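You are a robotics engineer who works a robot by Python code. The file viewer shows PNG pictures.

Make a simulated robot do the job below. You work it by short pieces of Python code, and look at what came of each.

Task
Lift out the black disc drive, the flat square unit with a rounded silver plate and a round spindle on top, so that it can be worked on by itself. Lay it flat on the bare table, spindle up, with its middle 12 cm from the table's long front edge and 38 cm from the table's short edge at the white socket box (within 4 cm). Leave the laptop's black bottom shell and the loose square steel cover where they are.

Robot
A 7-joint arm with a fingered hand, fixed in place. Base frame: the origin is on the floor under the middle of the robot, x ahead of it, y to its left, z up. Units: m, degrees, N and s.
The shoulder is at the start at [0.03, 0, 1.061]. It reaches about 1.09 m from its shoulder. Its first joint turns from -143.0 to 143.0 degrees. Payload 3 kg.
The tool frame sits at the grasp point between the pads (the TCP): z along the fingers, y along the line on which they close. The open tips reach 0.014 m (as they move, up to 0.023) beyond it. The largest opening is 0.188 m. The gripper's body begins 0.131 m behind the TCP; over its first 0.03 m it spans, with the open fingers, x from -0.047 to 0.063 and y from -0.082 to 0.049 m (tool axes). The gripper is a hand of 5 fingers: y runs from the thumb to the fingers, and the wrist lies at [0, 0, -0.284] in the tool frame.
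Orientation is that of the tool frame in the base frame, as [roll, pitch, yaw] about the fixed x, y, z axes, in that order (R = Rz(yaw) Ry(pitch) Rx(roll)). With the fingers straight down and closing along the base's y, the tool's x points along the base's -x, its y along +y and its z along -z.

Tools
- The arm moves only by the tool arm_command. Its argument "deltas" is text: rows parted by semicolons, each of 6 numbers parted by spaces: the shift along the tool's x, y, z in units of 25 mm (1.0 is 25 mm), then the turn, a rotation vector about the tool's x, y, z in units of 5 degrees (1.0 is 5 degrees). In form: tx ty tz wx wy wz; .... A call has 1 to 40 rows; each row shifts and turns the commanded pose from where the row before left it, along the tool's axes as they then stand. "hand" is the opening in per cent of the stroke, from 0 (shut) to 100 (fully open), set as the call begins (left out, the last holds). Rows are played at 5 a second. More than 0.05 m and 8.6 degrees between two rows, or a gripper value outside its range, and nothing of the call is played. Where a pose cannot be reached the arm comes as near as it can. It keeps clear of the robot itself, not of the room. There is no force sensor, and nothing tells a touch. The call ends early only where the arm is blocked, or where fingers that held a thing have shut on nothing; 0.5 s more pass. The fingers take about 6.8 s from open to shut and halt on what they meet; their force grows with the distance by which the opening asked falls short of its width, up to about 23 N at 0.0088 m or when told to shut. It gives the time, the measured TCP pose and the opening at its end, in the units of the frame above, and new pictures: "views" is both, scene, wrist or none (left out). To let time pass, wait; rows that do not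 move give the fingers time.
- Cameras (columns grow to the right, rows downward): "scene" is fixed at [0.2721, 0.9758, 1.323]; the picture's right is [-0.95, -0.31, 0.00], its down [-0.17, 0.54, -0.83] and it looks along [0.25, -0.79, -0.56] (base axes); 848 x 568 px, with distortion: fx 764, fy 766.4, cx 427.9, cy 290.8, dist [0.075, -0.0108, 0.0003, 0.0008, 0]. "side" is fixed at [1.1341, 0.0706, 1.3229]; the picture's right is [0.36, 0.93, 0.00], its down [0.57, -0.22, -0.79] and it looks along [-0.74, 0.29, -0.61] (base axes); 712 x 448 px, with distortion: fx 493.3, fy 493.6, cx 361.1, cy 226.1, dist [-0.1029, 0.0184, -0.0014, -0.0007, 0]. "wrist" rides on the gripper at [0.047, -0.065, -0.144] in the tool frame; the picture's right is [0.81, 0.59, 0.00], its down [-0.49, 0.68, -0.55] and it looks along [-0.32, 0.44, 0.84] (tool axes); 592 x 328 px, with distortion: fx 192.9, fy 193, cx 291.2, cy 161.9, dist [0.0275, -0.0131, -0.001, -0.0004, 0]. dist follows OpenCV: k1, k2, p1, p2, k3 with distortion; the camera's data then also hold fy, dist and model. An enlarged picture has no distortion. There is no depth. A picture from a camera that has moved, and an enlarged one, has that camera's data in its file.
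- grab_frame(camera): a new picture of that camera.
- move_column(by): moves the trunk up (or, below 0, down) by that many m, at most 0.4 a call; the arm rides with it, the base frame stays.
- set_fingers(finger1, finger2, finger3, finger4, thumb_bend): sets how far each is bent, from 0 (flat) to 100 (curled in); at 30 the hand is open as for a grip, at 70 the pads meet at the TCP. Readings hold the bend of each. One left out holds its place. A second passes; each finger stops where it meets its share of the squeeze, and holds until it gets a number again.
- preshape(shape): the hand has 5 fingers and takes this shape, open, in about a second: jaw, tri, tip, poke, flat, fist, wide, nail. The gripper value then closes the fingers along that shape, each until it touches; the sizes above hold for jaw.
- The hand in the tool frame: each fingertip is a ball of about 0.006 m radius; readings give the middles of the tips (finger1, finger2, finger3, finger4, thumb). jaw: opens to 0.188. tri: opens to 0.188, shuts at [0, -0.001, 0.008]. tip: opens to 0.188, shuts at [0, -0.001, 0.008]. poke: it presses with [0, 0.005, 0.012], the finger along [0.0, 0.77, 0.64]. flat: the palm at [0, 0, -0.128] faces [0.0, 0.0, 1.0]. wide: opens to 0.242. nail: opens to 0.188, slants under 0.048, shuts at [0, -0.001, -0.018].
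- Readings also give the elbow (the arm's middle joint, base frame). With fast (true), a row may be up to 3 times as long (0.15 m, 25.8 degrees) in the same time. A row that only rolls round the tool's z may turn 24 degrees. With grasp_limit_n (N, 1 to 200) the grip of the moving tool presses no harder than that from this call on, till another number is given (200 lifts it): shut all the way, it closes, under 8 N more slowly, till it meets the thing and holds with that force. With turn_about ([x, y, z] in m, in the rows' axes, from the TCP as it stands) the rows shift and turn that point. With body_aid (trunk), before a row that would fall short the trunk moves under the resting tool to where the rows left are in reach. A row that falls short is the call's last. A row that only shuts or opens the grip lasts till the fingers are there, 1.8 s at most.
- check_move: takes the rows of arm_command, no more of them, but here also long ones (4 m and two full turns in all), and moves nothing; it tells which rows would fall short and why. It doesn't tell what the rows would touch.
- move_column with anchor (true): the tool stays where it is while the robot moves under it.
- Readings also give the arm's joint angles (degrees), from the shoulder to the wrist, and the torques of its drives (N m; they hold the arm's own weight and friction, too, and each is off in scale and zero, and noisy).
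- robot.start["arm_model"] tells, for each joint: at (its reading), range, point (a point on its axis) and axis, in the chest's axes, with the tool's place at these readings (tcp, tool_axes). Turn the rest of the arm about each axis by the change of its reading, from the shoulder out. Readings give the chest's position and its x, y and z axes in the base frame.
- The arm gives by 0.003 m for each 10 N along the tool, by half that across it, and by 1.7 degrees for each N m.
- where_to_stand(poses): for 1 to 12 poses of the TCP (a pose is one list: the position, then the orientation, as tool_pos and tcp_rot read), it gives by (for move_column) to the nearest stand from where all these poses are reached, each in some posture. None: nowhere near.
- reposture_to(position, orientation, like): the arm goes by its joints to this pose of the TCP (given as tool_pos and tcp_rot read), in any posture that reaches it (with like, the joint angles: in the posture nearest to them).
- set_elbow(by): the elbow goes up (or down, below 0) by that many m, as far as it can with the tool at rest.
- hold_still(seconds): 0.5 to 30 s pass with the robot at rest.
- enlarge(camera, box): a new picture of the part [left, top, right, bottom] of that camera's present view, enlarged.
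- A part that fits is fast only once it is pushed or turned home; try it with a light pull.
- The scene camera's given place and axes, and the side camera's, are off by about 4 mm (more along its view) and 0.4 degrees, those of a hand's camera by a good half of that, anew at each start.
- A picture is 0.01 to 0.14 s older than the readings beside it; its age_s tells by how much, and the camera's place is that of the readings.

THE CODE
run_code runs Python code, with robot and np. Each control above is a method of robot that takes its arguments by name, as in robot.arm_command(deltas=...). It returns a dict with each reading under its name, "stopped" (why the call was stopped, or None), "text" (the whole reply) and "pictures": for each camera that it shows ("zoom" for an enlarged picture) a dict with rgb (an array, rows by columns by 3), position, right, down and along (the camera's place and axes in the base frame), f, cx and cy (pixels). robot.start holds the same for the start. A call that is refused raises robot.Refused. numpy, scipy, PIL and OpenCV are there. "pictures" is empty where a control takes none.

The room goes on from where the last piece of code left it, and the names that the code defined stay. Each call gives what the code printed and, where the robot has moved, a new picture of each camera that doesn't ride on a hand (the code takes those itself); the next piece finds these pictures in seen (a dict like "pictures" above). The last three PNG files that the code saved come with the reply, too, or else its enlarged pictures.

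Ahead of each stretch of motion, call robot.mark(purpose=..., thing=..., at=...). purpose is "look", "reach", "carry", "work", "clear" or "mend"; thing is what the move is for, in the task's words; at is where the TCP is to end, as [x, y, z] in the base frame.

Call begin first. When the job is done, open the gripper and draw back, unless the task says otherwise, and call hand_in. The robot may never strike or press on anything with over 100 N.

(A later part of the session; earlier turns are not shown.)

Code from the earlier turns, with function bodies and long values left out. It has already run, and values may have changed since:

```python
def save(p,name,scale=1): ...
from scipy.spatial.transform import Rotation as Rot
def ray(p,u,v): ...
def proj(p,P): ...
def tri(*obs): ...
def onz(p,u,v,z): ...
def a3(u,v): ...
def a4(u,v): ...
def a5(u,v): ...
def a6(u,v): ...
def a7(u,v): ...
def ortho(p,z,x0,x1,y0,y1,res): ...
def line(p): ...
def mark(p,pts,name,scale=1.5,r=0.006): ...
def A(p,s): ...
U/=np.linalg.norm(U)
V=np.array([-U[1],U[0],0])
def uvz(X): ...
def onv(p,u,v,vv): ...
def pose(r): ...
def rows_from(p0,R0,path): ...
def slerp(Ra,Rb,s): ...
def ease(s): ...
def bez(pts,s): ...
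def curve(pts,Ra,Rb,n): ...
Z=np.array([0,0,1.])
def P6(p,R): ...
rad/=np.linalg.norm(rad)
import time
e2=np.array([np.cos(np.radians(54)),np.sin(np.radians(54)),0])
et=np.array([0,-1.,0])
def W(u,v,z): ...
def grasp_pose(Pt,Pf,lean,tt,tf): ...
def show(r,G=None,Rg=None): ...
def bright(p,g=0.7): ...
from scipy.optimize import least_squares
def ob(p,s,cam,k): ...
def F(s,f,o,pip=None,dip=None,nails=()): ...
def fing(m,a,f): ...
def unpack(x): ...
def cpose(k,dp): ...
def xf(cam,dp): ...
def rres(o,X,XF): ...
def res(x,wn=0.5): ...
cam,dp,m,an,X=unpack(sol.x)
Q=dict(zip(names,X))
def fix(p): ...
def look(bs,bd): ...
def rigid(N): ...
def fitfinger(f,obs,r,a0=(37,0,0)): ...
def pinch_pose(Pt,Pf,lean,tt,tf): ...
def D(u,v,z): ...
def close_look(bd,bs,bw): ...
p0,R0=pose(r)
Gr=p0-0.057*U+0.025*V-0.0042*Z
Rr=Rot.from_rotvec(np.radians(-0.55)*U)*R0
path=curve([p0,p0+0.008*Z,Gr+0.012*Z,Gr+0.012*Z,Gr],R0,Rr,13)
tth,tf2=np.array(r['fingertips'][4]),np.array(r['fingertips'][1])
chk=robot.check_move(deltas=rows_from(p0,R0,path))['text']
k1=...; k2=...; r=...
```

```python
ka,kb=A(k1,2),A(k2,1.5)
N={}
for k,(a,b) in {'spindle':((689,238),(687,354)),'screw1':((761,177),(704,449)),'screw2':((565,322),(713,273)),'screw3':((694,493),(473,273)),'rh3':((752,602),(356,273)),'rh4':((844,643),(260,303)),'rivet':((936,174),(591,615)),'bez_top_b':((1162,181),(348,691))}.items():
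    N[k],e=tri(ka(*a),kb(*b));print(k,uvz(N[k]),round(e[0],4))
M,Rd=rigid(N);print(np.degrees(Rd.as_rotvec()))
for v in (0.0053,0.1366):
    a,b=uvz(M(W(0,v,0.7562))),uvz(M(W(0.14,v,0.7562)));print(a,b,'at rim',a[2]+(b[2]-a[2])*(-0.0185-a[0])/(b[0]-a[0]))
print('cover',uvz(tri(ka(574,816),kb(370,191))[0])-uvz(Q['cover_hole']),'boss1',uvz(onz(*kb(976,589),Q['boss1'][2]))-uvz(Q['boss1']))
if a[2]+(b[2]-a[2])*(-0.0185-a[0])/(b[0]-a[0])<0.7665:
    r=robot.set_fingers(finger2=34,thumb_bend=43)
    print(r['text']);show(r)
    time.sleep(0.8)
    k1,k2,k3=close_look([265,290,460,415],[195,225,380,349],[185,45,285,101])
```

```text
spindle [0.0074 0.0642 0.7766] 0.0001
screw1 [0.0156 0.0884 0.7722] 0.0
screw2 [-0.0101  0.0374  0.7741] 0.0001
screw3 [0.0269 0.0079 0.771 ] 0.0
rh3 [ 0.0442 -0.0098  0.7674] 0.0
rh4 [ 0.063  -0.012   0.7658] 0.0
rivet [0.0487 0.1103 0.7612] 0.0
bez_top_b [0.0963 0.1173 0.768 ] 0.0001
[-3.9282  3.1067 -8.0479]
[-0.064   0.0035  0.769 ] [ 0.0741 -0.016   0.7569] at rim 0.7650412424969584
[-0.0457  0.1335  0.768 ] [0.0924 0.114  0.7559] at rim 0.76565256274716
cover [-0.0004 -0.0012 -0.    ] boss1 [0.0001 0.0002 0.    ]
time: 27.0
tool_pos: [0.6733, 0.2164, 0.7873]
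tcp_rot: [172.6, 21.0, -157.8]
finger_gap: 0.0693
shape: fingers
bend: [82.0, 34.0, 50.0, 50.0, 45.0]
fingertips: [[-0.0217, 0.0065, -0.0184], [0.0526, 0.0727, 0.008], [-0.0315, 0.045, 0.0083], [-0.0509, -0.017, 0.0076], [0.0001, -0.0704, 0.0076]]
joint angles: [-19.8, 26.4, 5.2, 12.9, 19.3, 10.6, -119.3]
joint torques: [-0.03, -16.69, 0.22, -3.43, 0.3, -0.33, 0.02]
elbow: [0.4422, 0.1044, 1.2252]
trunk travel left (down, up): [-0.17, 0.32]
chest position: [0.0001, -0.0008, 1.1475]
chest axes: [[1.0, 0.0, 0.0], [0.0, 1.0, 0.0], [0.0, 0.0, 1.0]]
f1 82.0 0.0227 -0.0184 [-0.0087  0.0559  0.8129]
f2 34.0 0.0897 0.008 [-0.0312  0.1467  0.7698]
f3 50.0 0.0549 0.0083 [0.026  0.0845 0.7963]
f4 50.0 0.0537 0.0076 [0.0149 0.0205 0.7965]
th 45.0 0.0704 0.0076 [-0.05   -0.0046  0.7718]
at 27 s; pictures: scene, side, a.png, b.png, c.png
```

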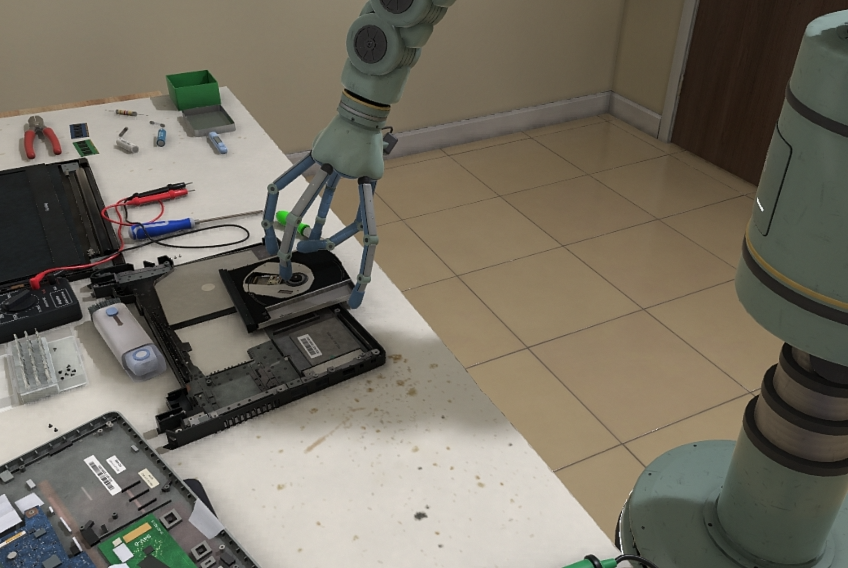

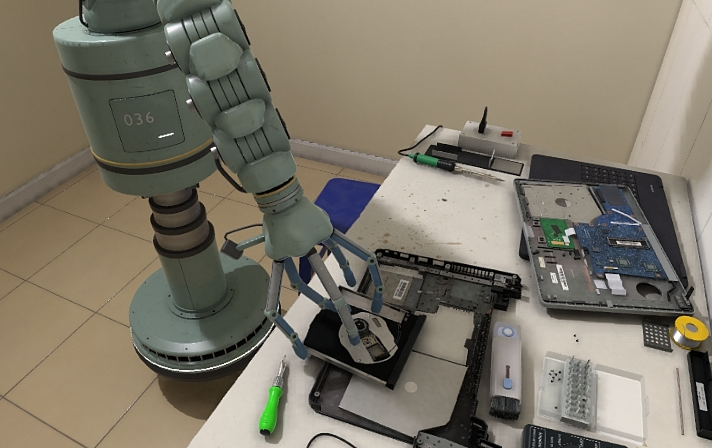

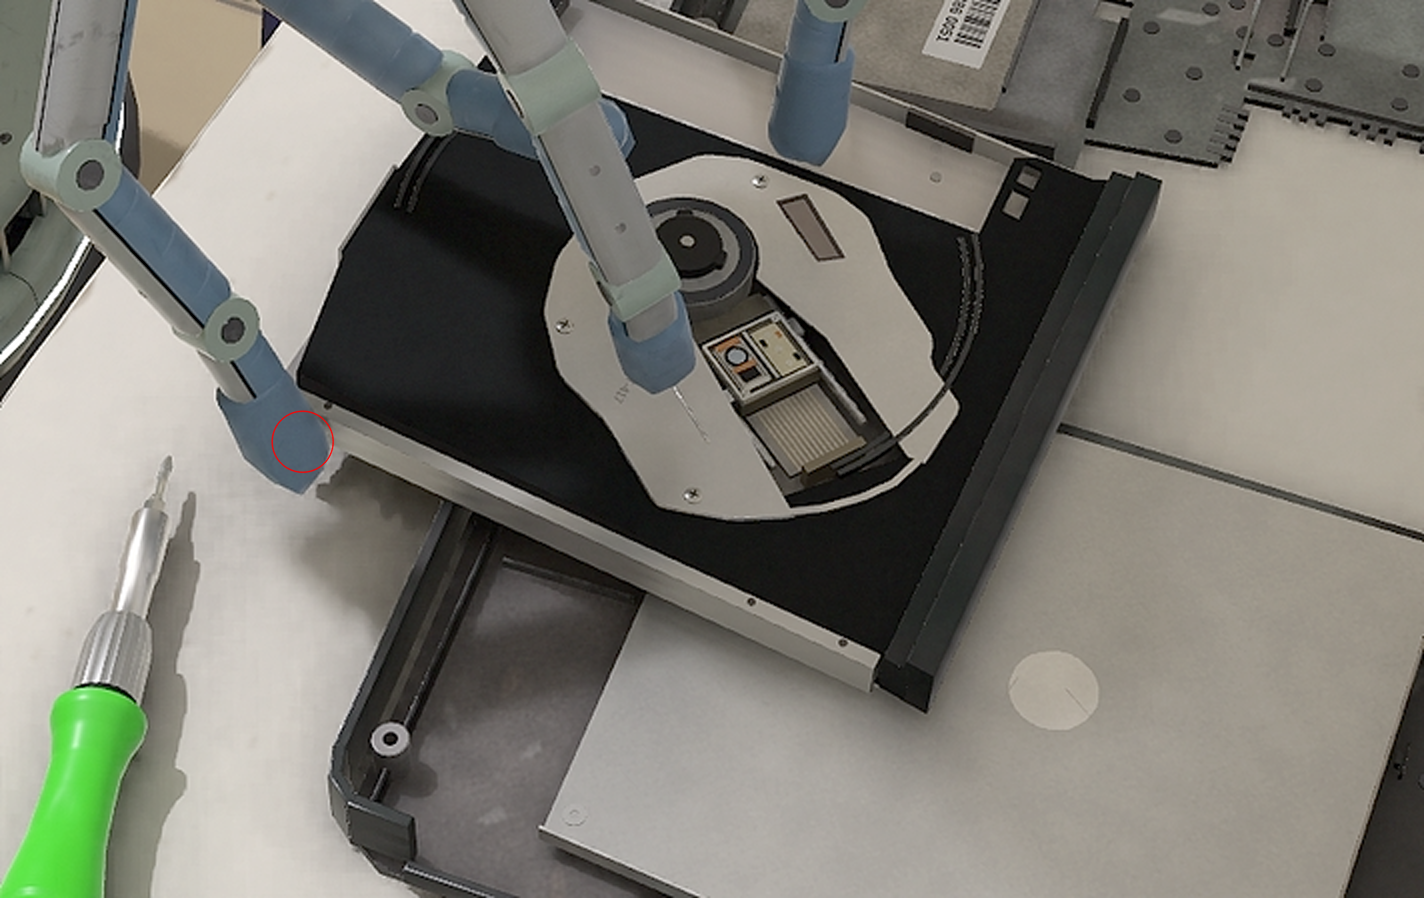

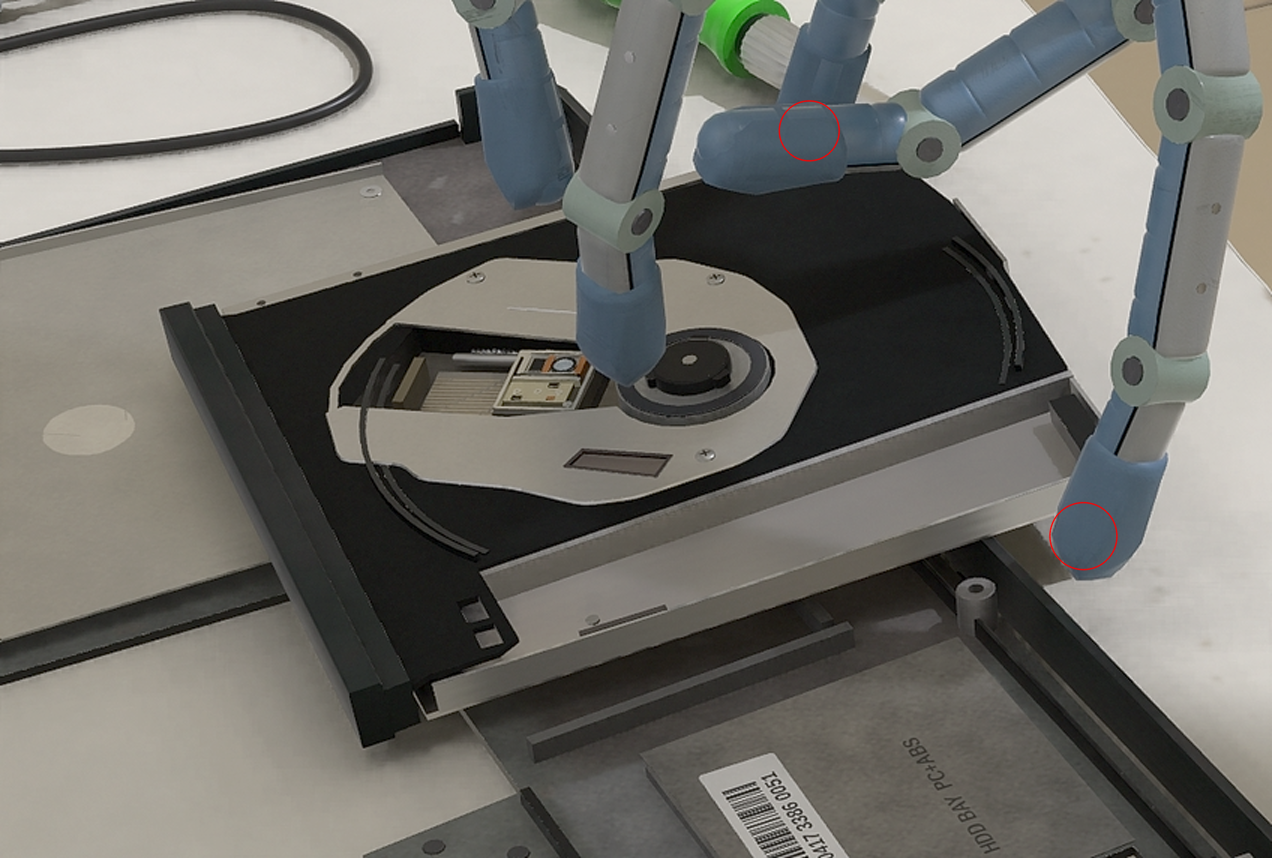

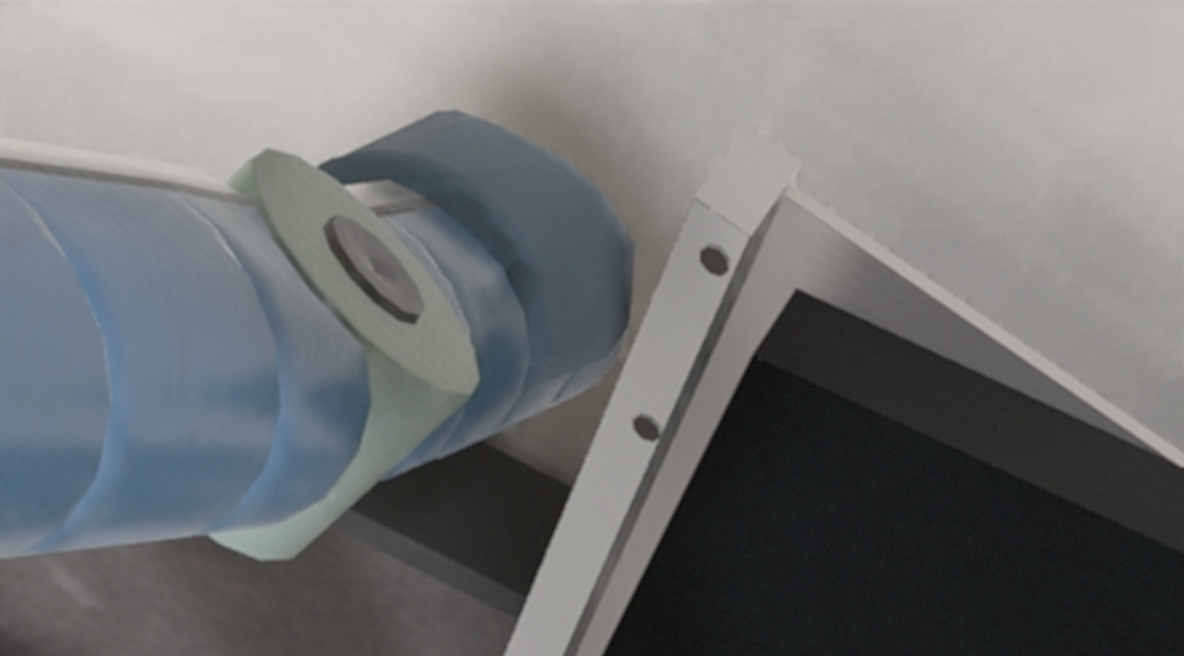

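```python
ka,kb=A(k1,2),A(k2,1.5)
N={}
for k,(a,b) in {'spindle':((687,240),(689,359)),'screw1':((760,180),(706,454)),'screw2':((563,325),(716,278)),'screw3':((693,494),(476,276)),'rh3':((751,602),(357,274)),'rh4':((843,643),(261,303)),'rivet':((936,177),(593,620)),'bez_top_b':((1161,181),(349,693))}.items():
    N[k],e=tri(ka(*a),kb(*b));print(k,uvz(N[k]),round(e[0],4))
M,Rd=rigid(N);print(np.degrees(Rd.as_rotvec()))
p0,R0=pose(r)
tth,tf2=np.array([0.0003,-0.0712,0.0076]),np.array(r['fingertips'][1]);L=np.linalg.norm(tth-tf2);print(L)
Pt,Pf=M(W(0.0745,0.0053-0.0095,0.7595)),M(W(0.0745,0.0053-0.0095+L,0.7592))
G,Rg=pinch_pose(Pt,Pf,22,tth,tf2)
path=curve([p0,p0+0.014*Z-0.004*V,G+0.022*Z,G],R0,Rg,10)
for p,R in path: print(uvz(p+R.apply(tth)),uvz(p+R.apply(tf2)))
chk=robot.check_move(deltas=rows_from(p0,R0,path+[(G-0.003*Z+0.003*rad,Rg)]))['text'];print(G,chk)
if chk.startswith('every row'):
    robot.mark(purpose='reach',thing='black disc drive',at=[float(x) for x in G])
    r=robot.arm_command(deltas=rows_from(p0,R0,path))
    print(r['text']);show(r)
    k1,k2,k3=close_look([265,290,460,415],[195,225,380,349],[185,45,285,101])
```

```text
spindle [0.0071 0.0643 0.7755] 0.0001
screw1 [0.0154 0.0885 0.7711] 0.0
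screw2 [-0.0106  0.0375  0.7729] 0.0001
screw3 [0.0266 0.0082 0.7703] 0.0
rh3 [ 0.044  -0.0097  0.7672] 0.0
rh4 [ 0.0628 -0.012   0.7657] 0.0
rivet [0.0486 0.1105 0.7601] 0.0001
bez_top_b [0.0961 0.1175 0.7677] 0.0
[-3.5452  2.4391 -8.0784]
0.15310996048592004
[-0.0504 -0.0055  0.7727] [-0.031   0.1463  0.7709]
[-0.0488 -0.0065  0.7756] [-0.0293  0.1453  0.7737]
[-0.0436 -0.0081  0.7788] [-0.0238  0.1437  0.777 ]
[-0.0339 -0.0101  0.7813] [-0.0138  0.1417  0.7794]
[-0.0212 -0.0122  0.7819] [-0.0008  0.1395  0.78  ]
[-0.0084 -0.014   0.7802] [0.0123 0.1376 0.7782]
[ 0.0013 -0.0153  0.7763] [0.0222 0.1363 0.7743]
[ 0.0065 -0.016   0.7713] [0.0277 0.1356 0.7693]
[ 0.0081 -0.0162  0.767 ] [0.0295 0.1354 0.765 ]
[ 0.0082 -0.0162  0.7652] [0.0296 0.1354 0.7632]
[0.7199 0.2554 0.7808] every row is in reach
fingertips at the last pose, as now bent (base frame): [[0.732, 0.265, 0.803], [0.648, 0.306, 0.76], [0.734, 0.309, 0.787], [0.776, 0.26, 0.786], [0.753, 0.195, 0.762]]
time: 29.5
tool_pos: [0.718, 0.2544, 0.7787]
tcp_rot: [172.6, 20.8, -158.1]
finger_gap: 0.0689
shape: fingers
bend: [82.0, 34.0, 50.0, 50.0, 45.0]
fingertips: [[-0.0217, 0.0065, -0.0184], [0.0526, 0.0727, 0.008], [-0.0315, 0.045, 0.0083], [-0.0509, -0.017, 0.0076], [0.0001, -0.0704, 0.0076]]
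joint angles: [-25.4, 32.0, 6.7, 3.5, 15.5, 17.3, -108.5]
joint torques: [0.15, -16.98, 0.8, -4.65, 0.41, -0.32, -0.04]
elbow: [0.453, 0.1318, 1.1637]
joints allow a turn about the tool's z of: [280.0, -80.0]
trunk travel left (down, up): [-0.17, 0.32]
chest position: [0.0006, -0.0002, 1.1477]
chest axes: [[1.0, 0.0, 0.0001], [0.0, 1.0, 0.0001], [-0.0001, -0.0001, 1.0]]
f1 82.0 0.0227 -0.0184 [0.0491 0.0453 0.8042]
f2 34.0 0.0897 0.008 [0.0269 0.1363 0.7614]
f3 50.0 0.0549 0.0083 [0.0839 0.0737 0.7876]
f4 50.0 0.0537 0.0076 [0.0724 0.0098 0.7877]
th 45.0 0.0704 0.0076 [ 0.0073 -0.0149  0.7631]
at 29 s; pictures: scene, side, a.png, b.png, c.png
```

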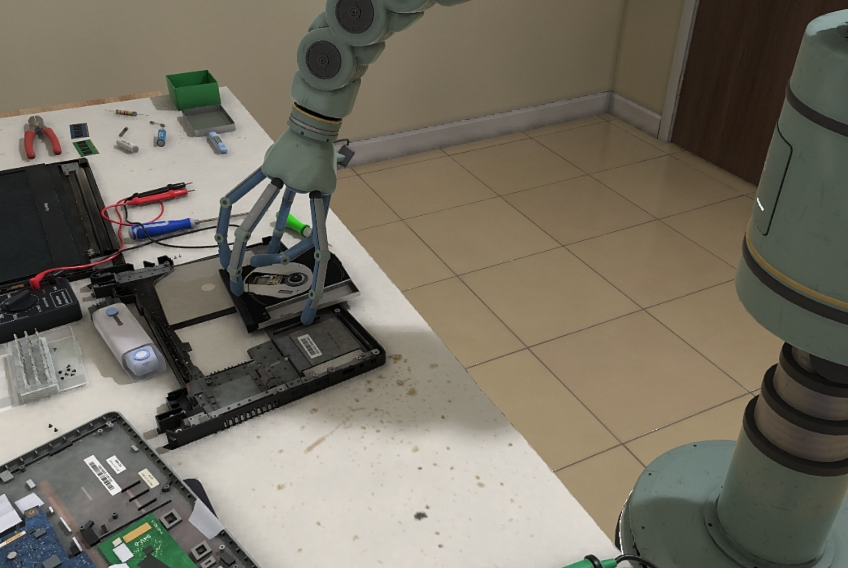

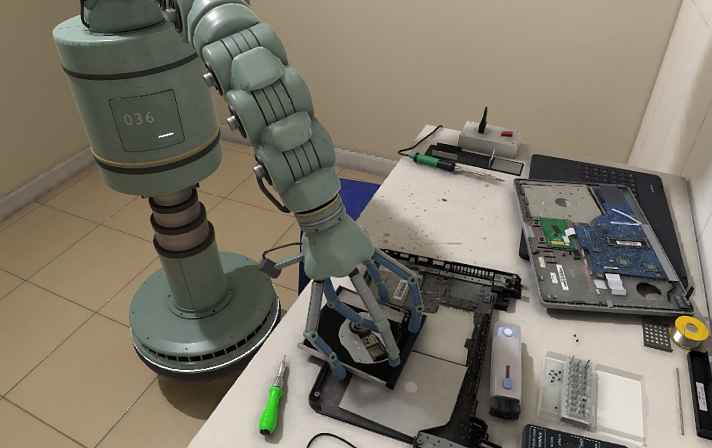

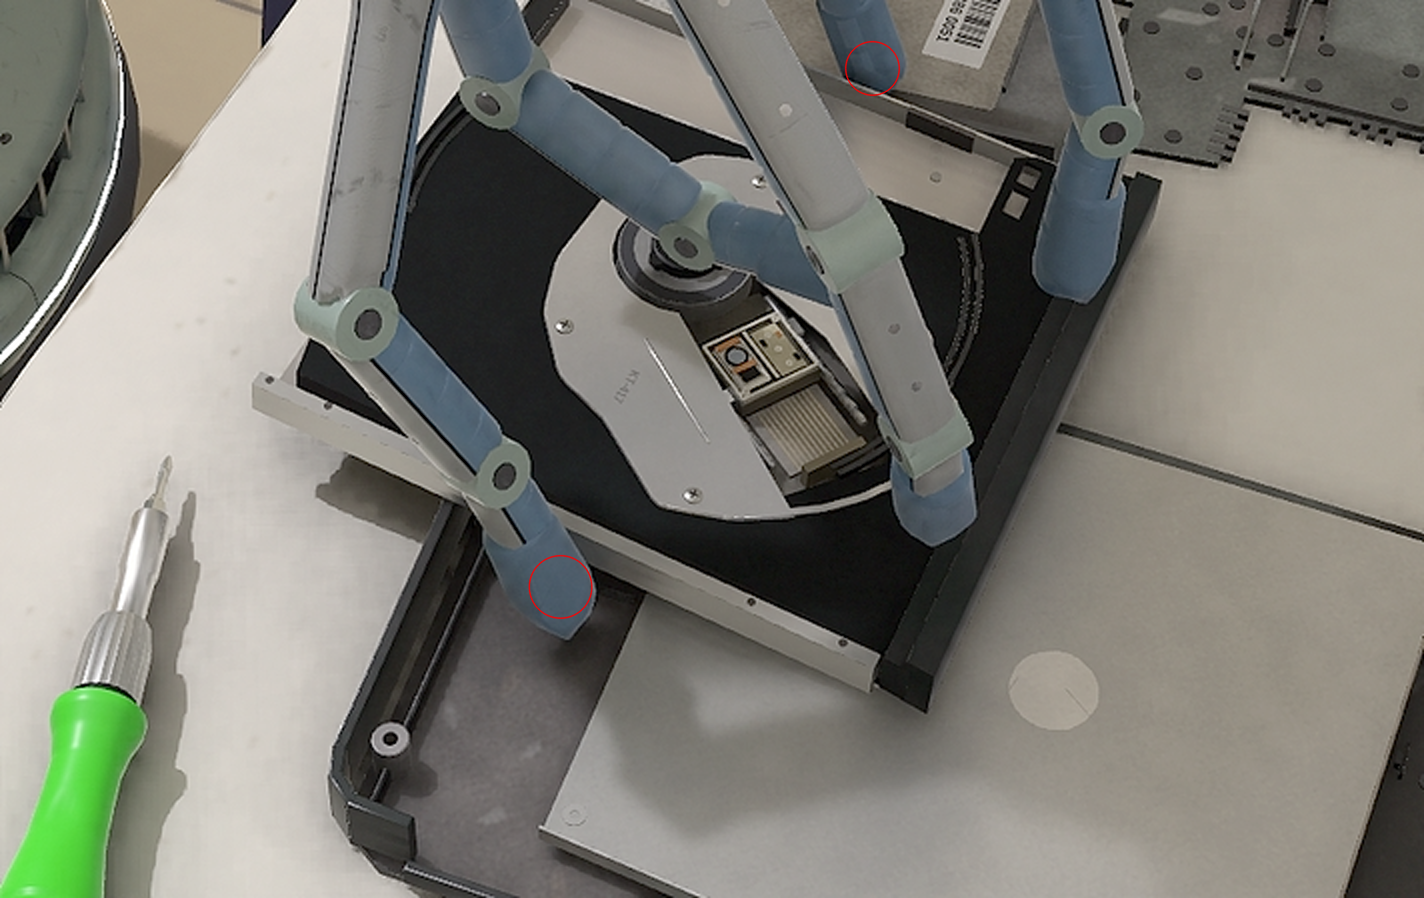

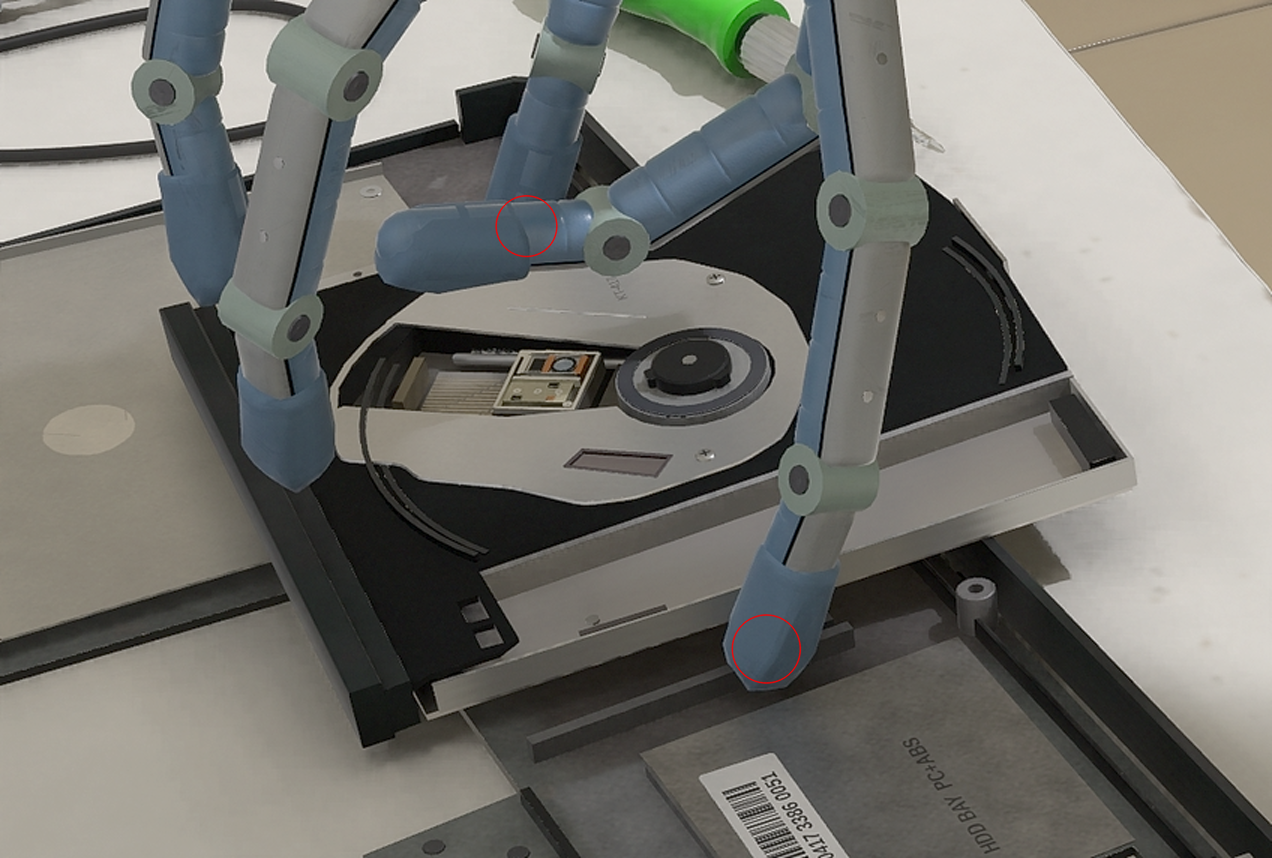

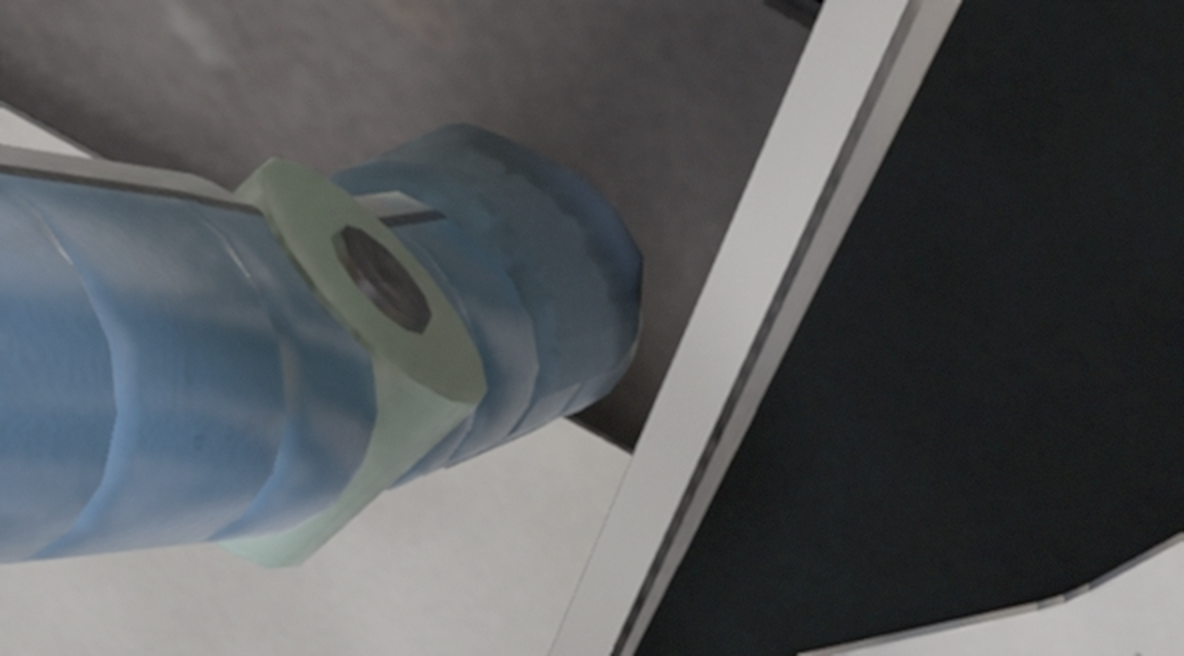

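```python
p0,R0=pose(r)
d=0.0022*Z+0.002*U-0.0003*V
r=robot.arm_command(deltas=rows_from(p0,R0,[(p0+d,R0)]))
show(r)
a0=M(np.zeros(3))
def indrive(X): return uvz(Rd.inv().apply(X-a0))
p,R=pose(r);hs=[indrive(p+R.apply(r['fingertips'][i])) for i in (4,1)];print(hs)
if all(0.7583<h[2]<0.7606 for h in hs):
    r=robot.set_fingers(finger2=43,thumb_bend=45.3)
    print(r['text']);show(r)
    p,R=pose(r);print([indrive(p+R.apply(r['fingertips'][i])) for i in (4,1)])
    time.sleep(0.8)
k1,k2,k3=close_look([265,290,460,415],[195,225,380,349],[185,45,285,101])
```

```text
f1 82.0 0.0227 -0.0184 [0.0523 0.0446 0.8077]
f2 34.0 0.0897 0.008 [0.0303 0.1355 0.7649]
f3 50.0 0.0549 0.0083 [0.0871 0.0729 0.7911]
f4 50.0 0.0537 0.0076 [0.0756 0.009  0.7912]
th 45.0 0.0704 0.0076 [ 0.0104 -0.0156  0.7666]
[array([ 0.0765, -0.0033,  0.7611]), array([0.075 , 0.1491, 0.7609])]
at 30 s; pictures: scene, side, a.png, b.png, c.png
```

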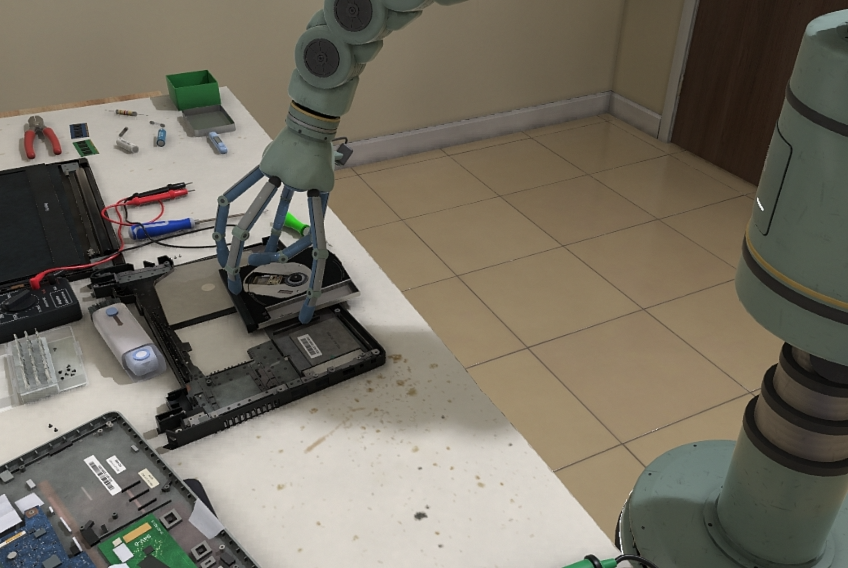

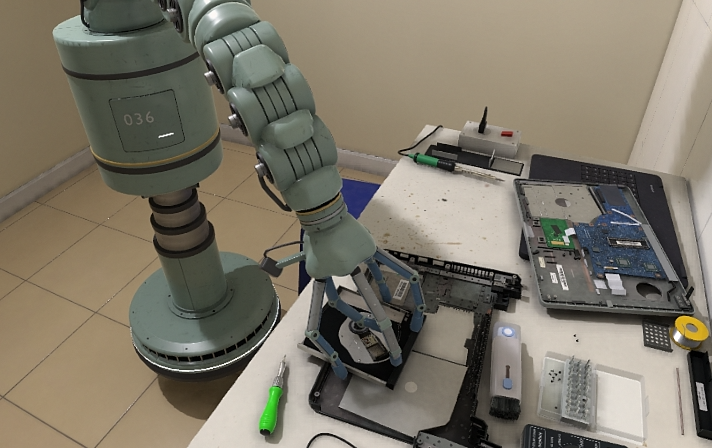

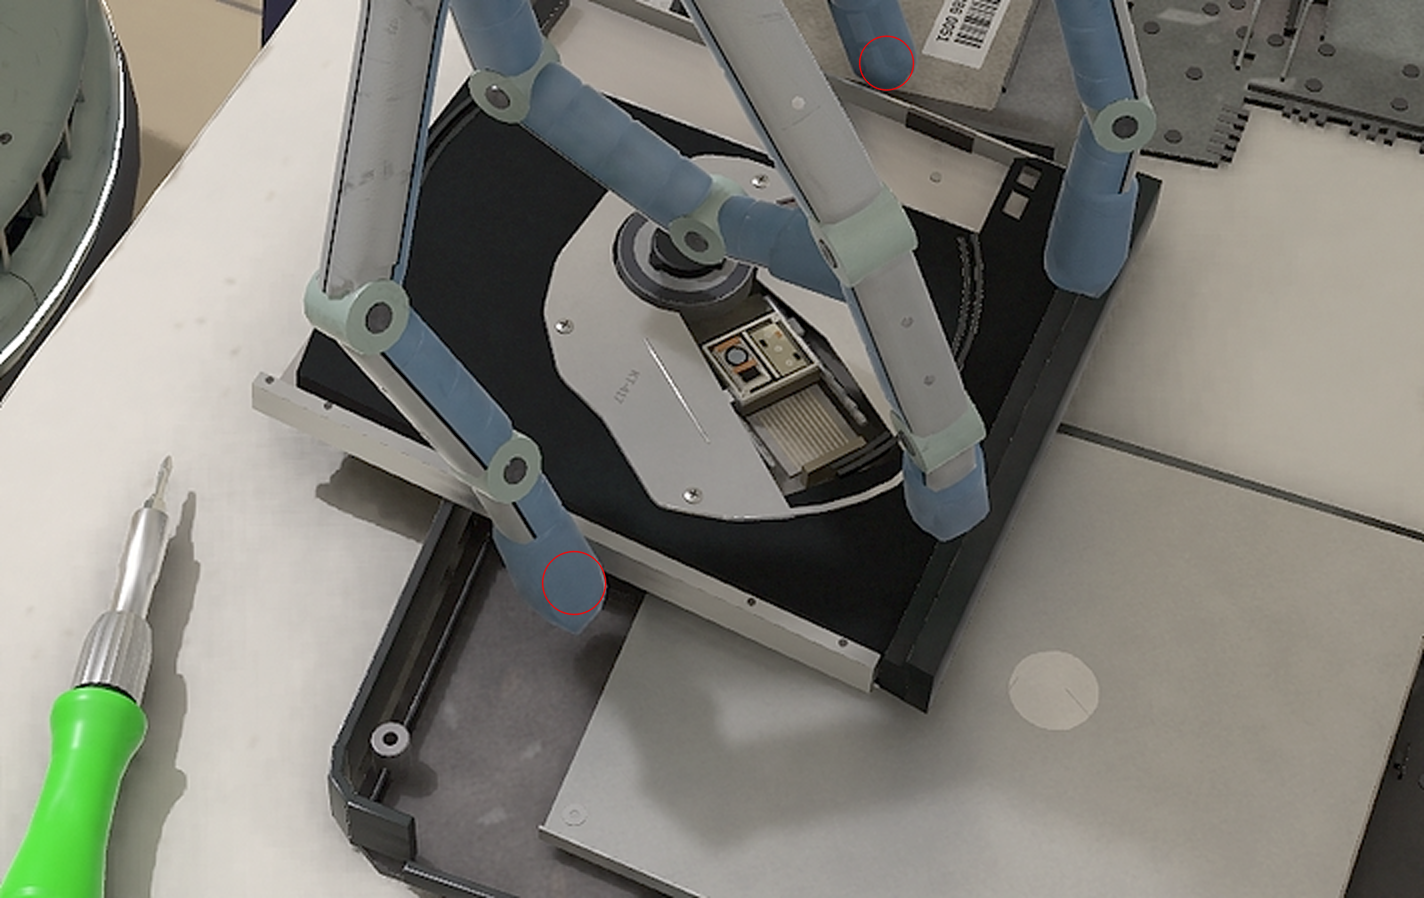

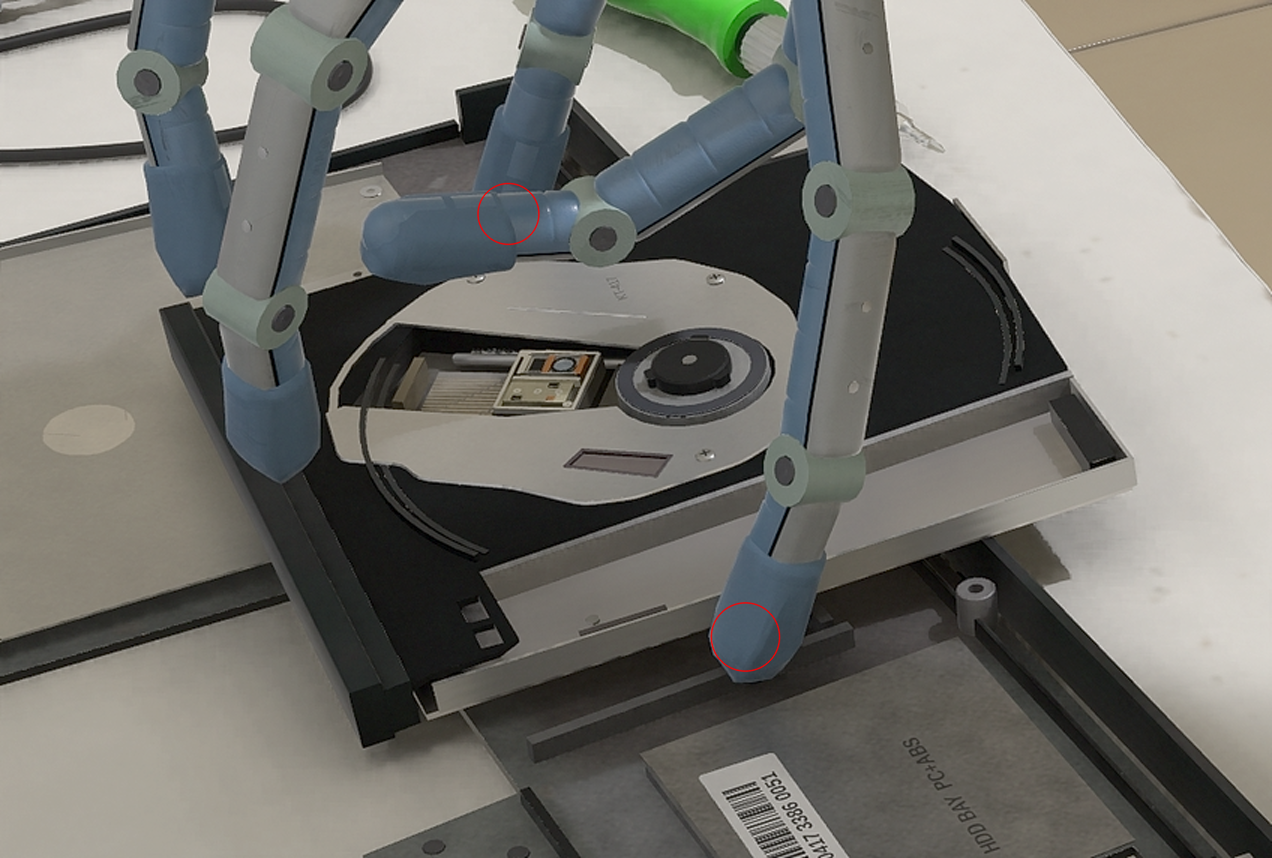

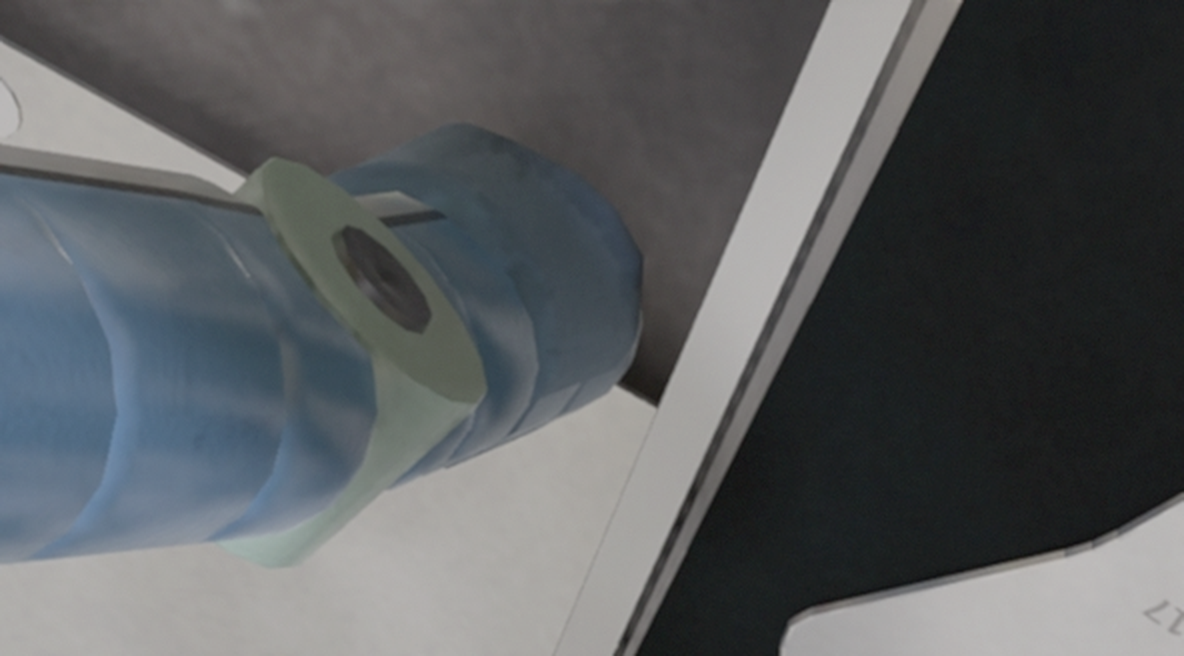

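```python
ka,kb=A(k1,2),A(k2,1.5)
def fithand(obs,r):
    p,R=pose(r)
    def rr(x):
        pp,RR=p+x[:3],Rot.from_rotvec(x[3:])*R;out=[x[:3]/0.002,x[3:]/0.003]
        for f,ft,(pic,u,v) in obs:
            cs=[pp+RR.apply(c) for c in fing(m,an[1+f],f)[ft]]
            c=min(cs,key=lambda c:np.linalg.norm(c-pic['position']))
            out.append(proj(pic,c)[0]-[u,v])
        return np.concatenate(out)
    s=least_squares(rr,np.zeros(6),x_scale=1e-3);print(s.x,np.abs(s.fun).max())
    return p+s.x[:3],Rot.from_rotvec(s.x[3:])*R
p,R=fithand([(0,'dip',ka(696,241)),(0,'pip',ka(497,96)),(2,'dip',ka(1125,126)),(0,'dip',kb(603,238)),(2,'dip',kb(282,317)),(2,'pip',kb(339,76)),(3,'dip',kb(148,83))],r)
print([indrive(p+R.apply(r['fingertips'][i])) for i in (4,1)])
print('closed',[indrive(p+R.apply(t)) for t in (0.0685*et+0.0078*Z,0.081*e2+0.0079*Z)])
```

```text
[ 0.001  -0.0007 -0.0003  0.0003  0.0004 -0.0015] 0.7657006193526286
[array([ 0.0767, -0.0044,  0.7607]), array([0.0754, 0.148 , 0.7607])]
closed [array([ 0.0774, -0.0026,  0.7609]), array([0.0774, 0.1396, 0.7618])]
at 30 s; pictures: none, as the robot has not moved
```

```python
p0,R0=pose(r)
d=-0.0013*Z-0.0005*U+0.0005*V
r=robot.arm_command(deltas=rows_from(p0,R0,[(p0+d,R0)]))
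p,R=pose(r);hs=[indrive(p+R.apply(r['fingertips'][i])) for i in (4,1)];print(hs)
if all(0.758<h[2]<0.7603 for h in hs):
    r=robot.set_fingers(finger2=43,thumb_bend=45.3)
    print(r['text']);show(r)
    p,R=pose(r);print([indrive(p+R.apply(r['fingertips'][i])) for i in (4,1)])
    time.sleep(0.8)
k1,k2,k3=close_look([265,290,460,415],[195,225,380,349],[185,45,285,101])
```

```text
[array([ 0.0766, -0.0033,  0.7613]), array([0.0748, 0.1491, 0.7611])]
at 30 s; pictures: scene, side, a.png, b.png, c.png
```

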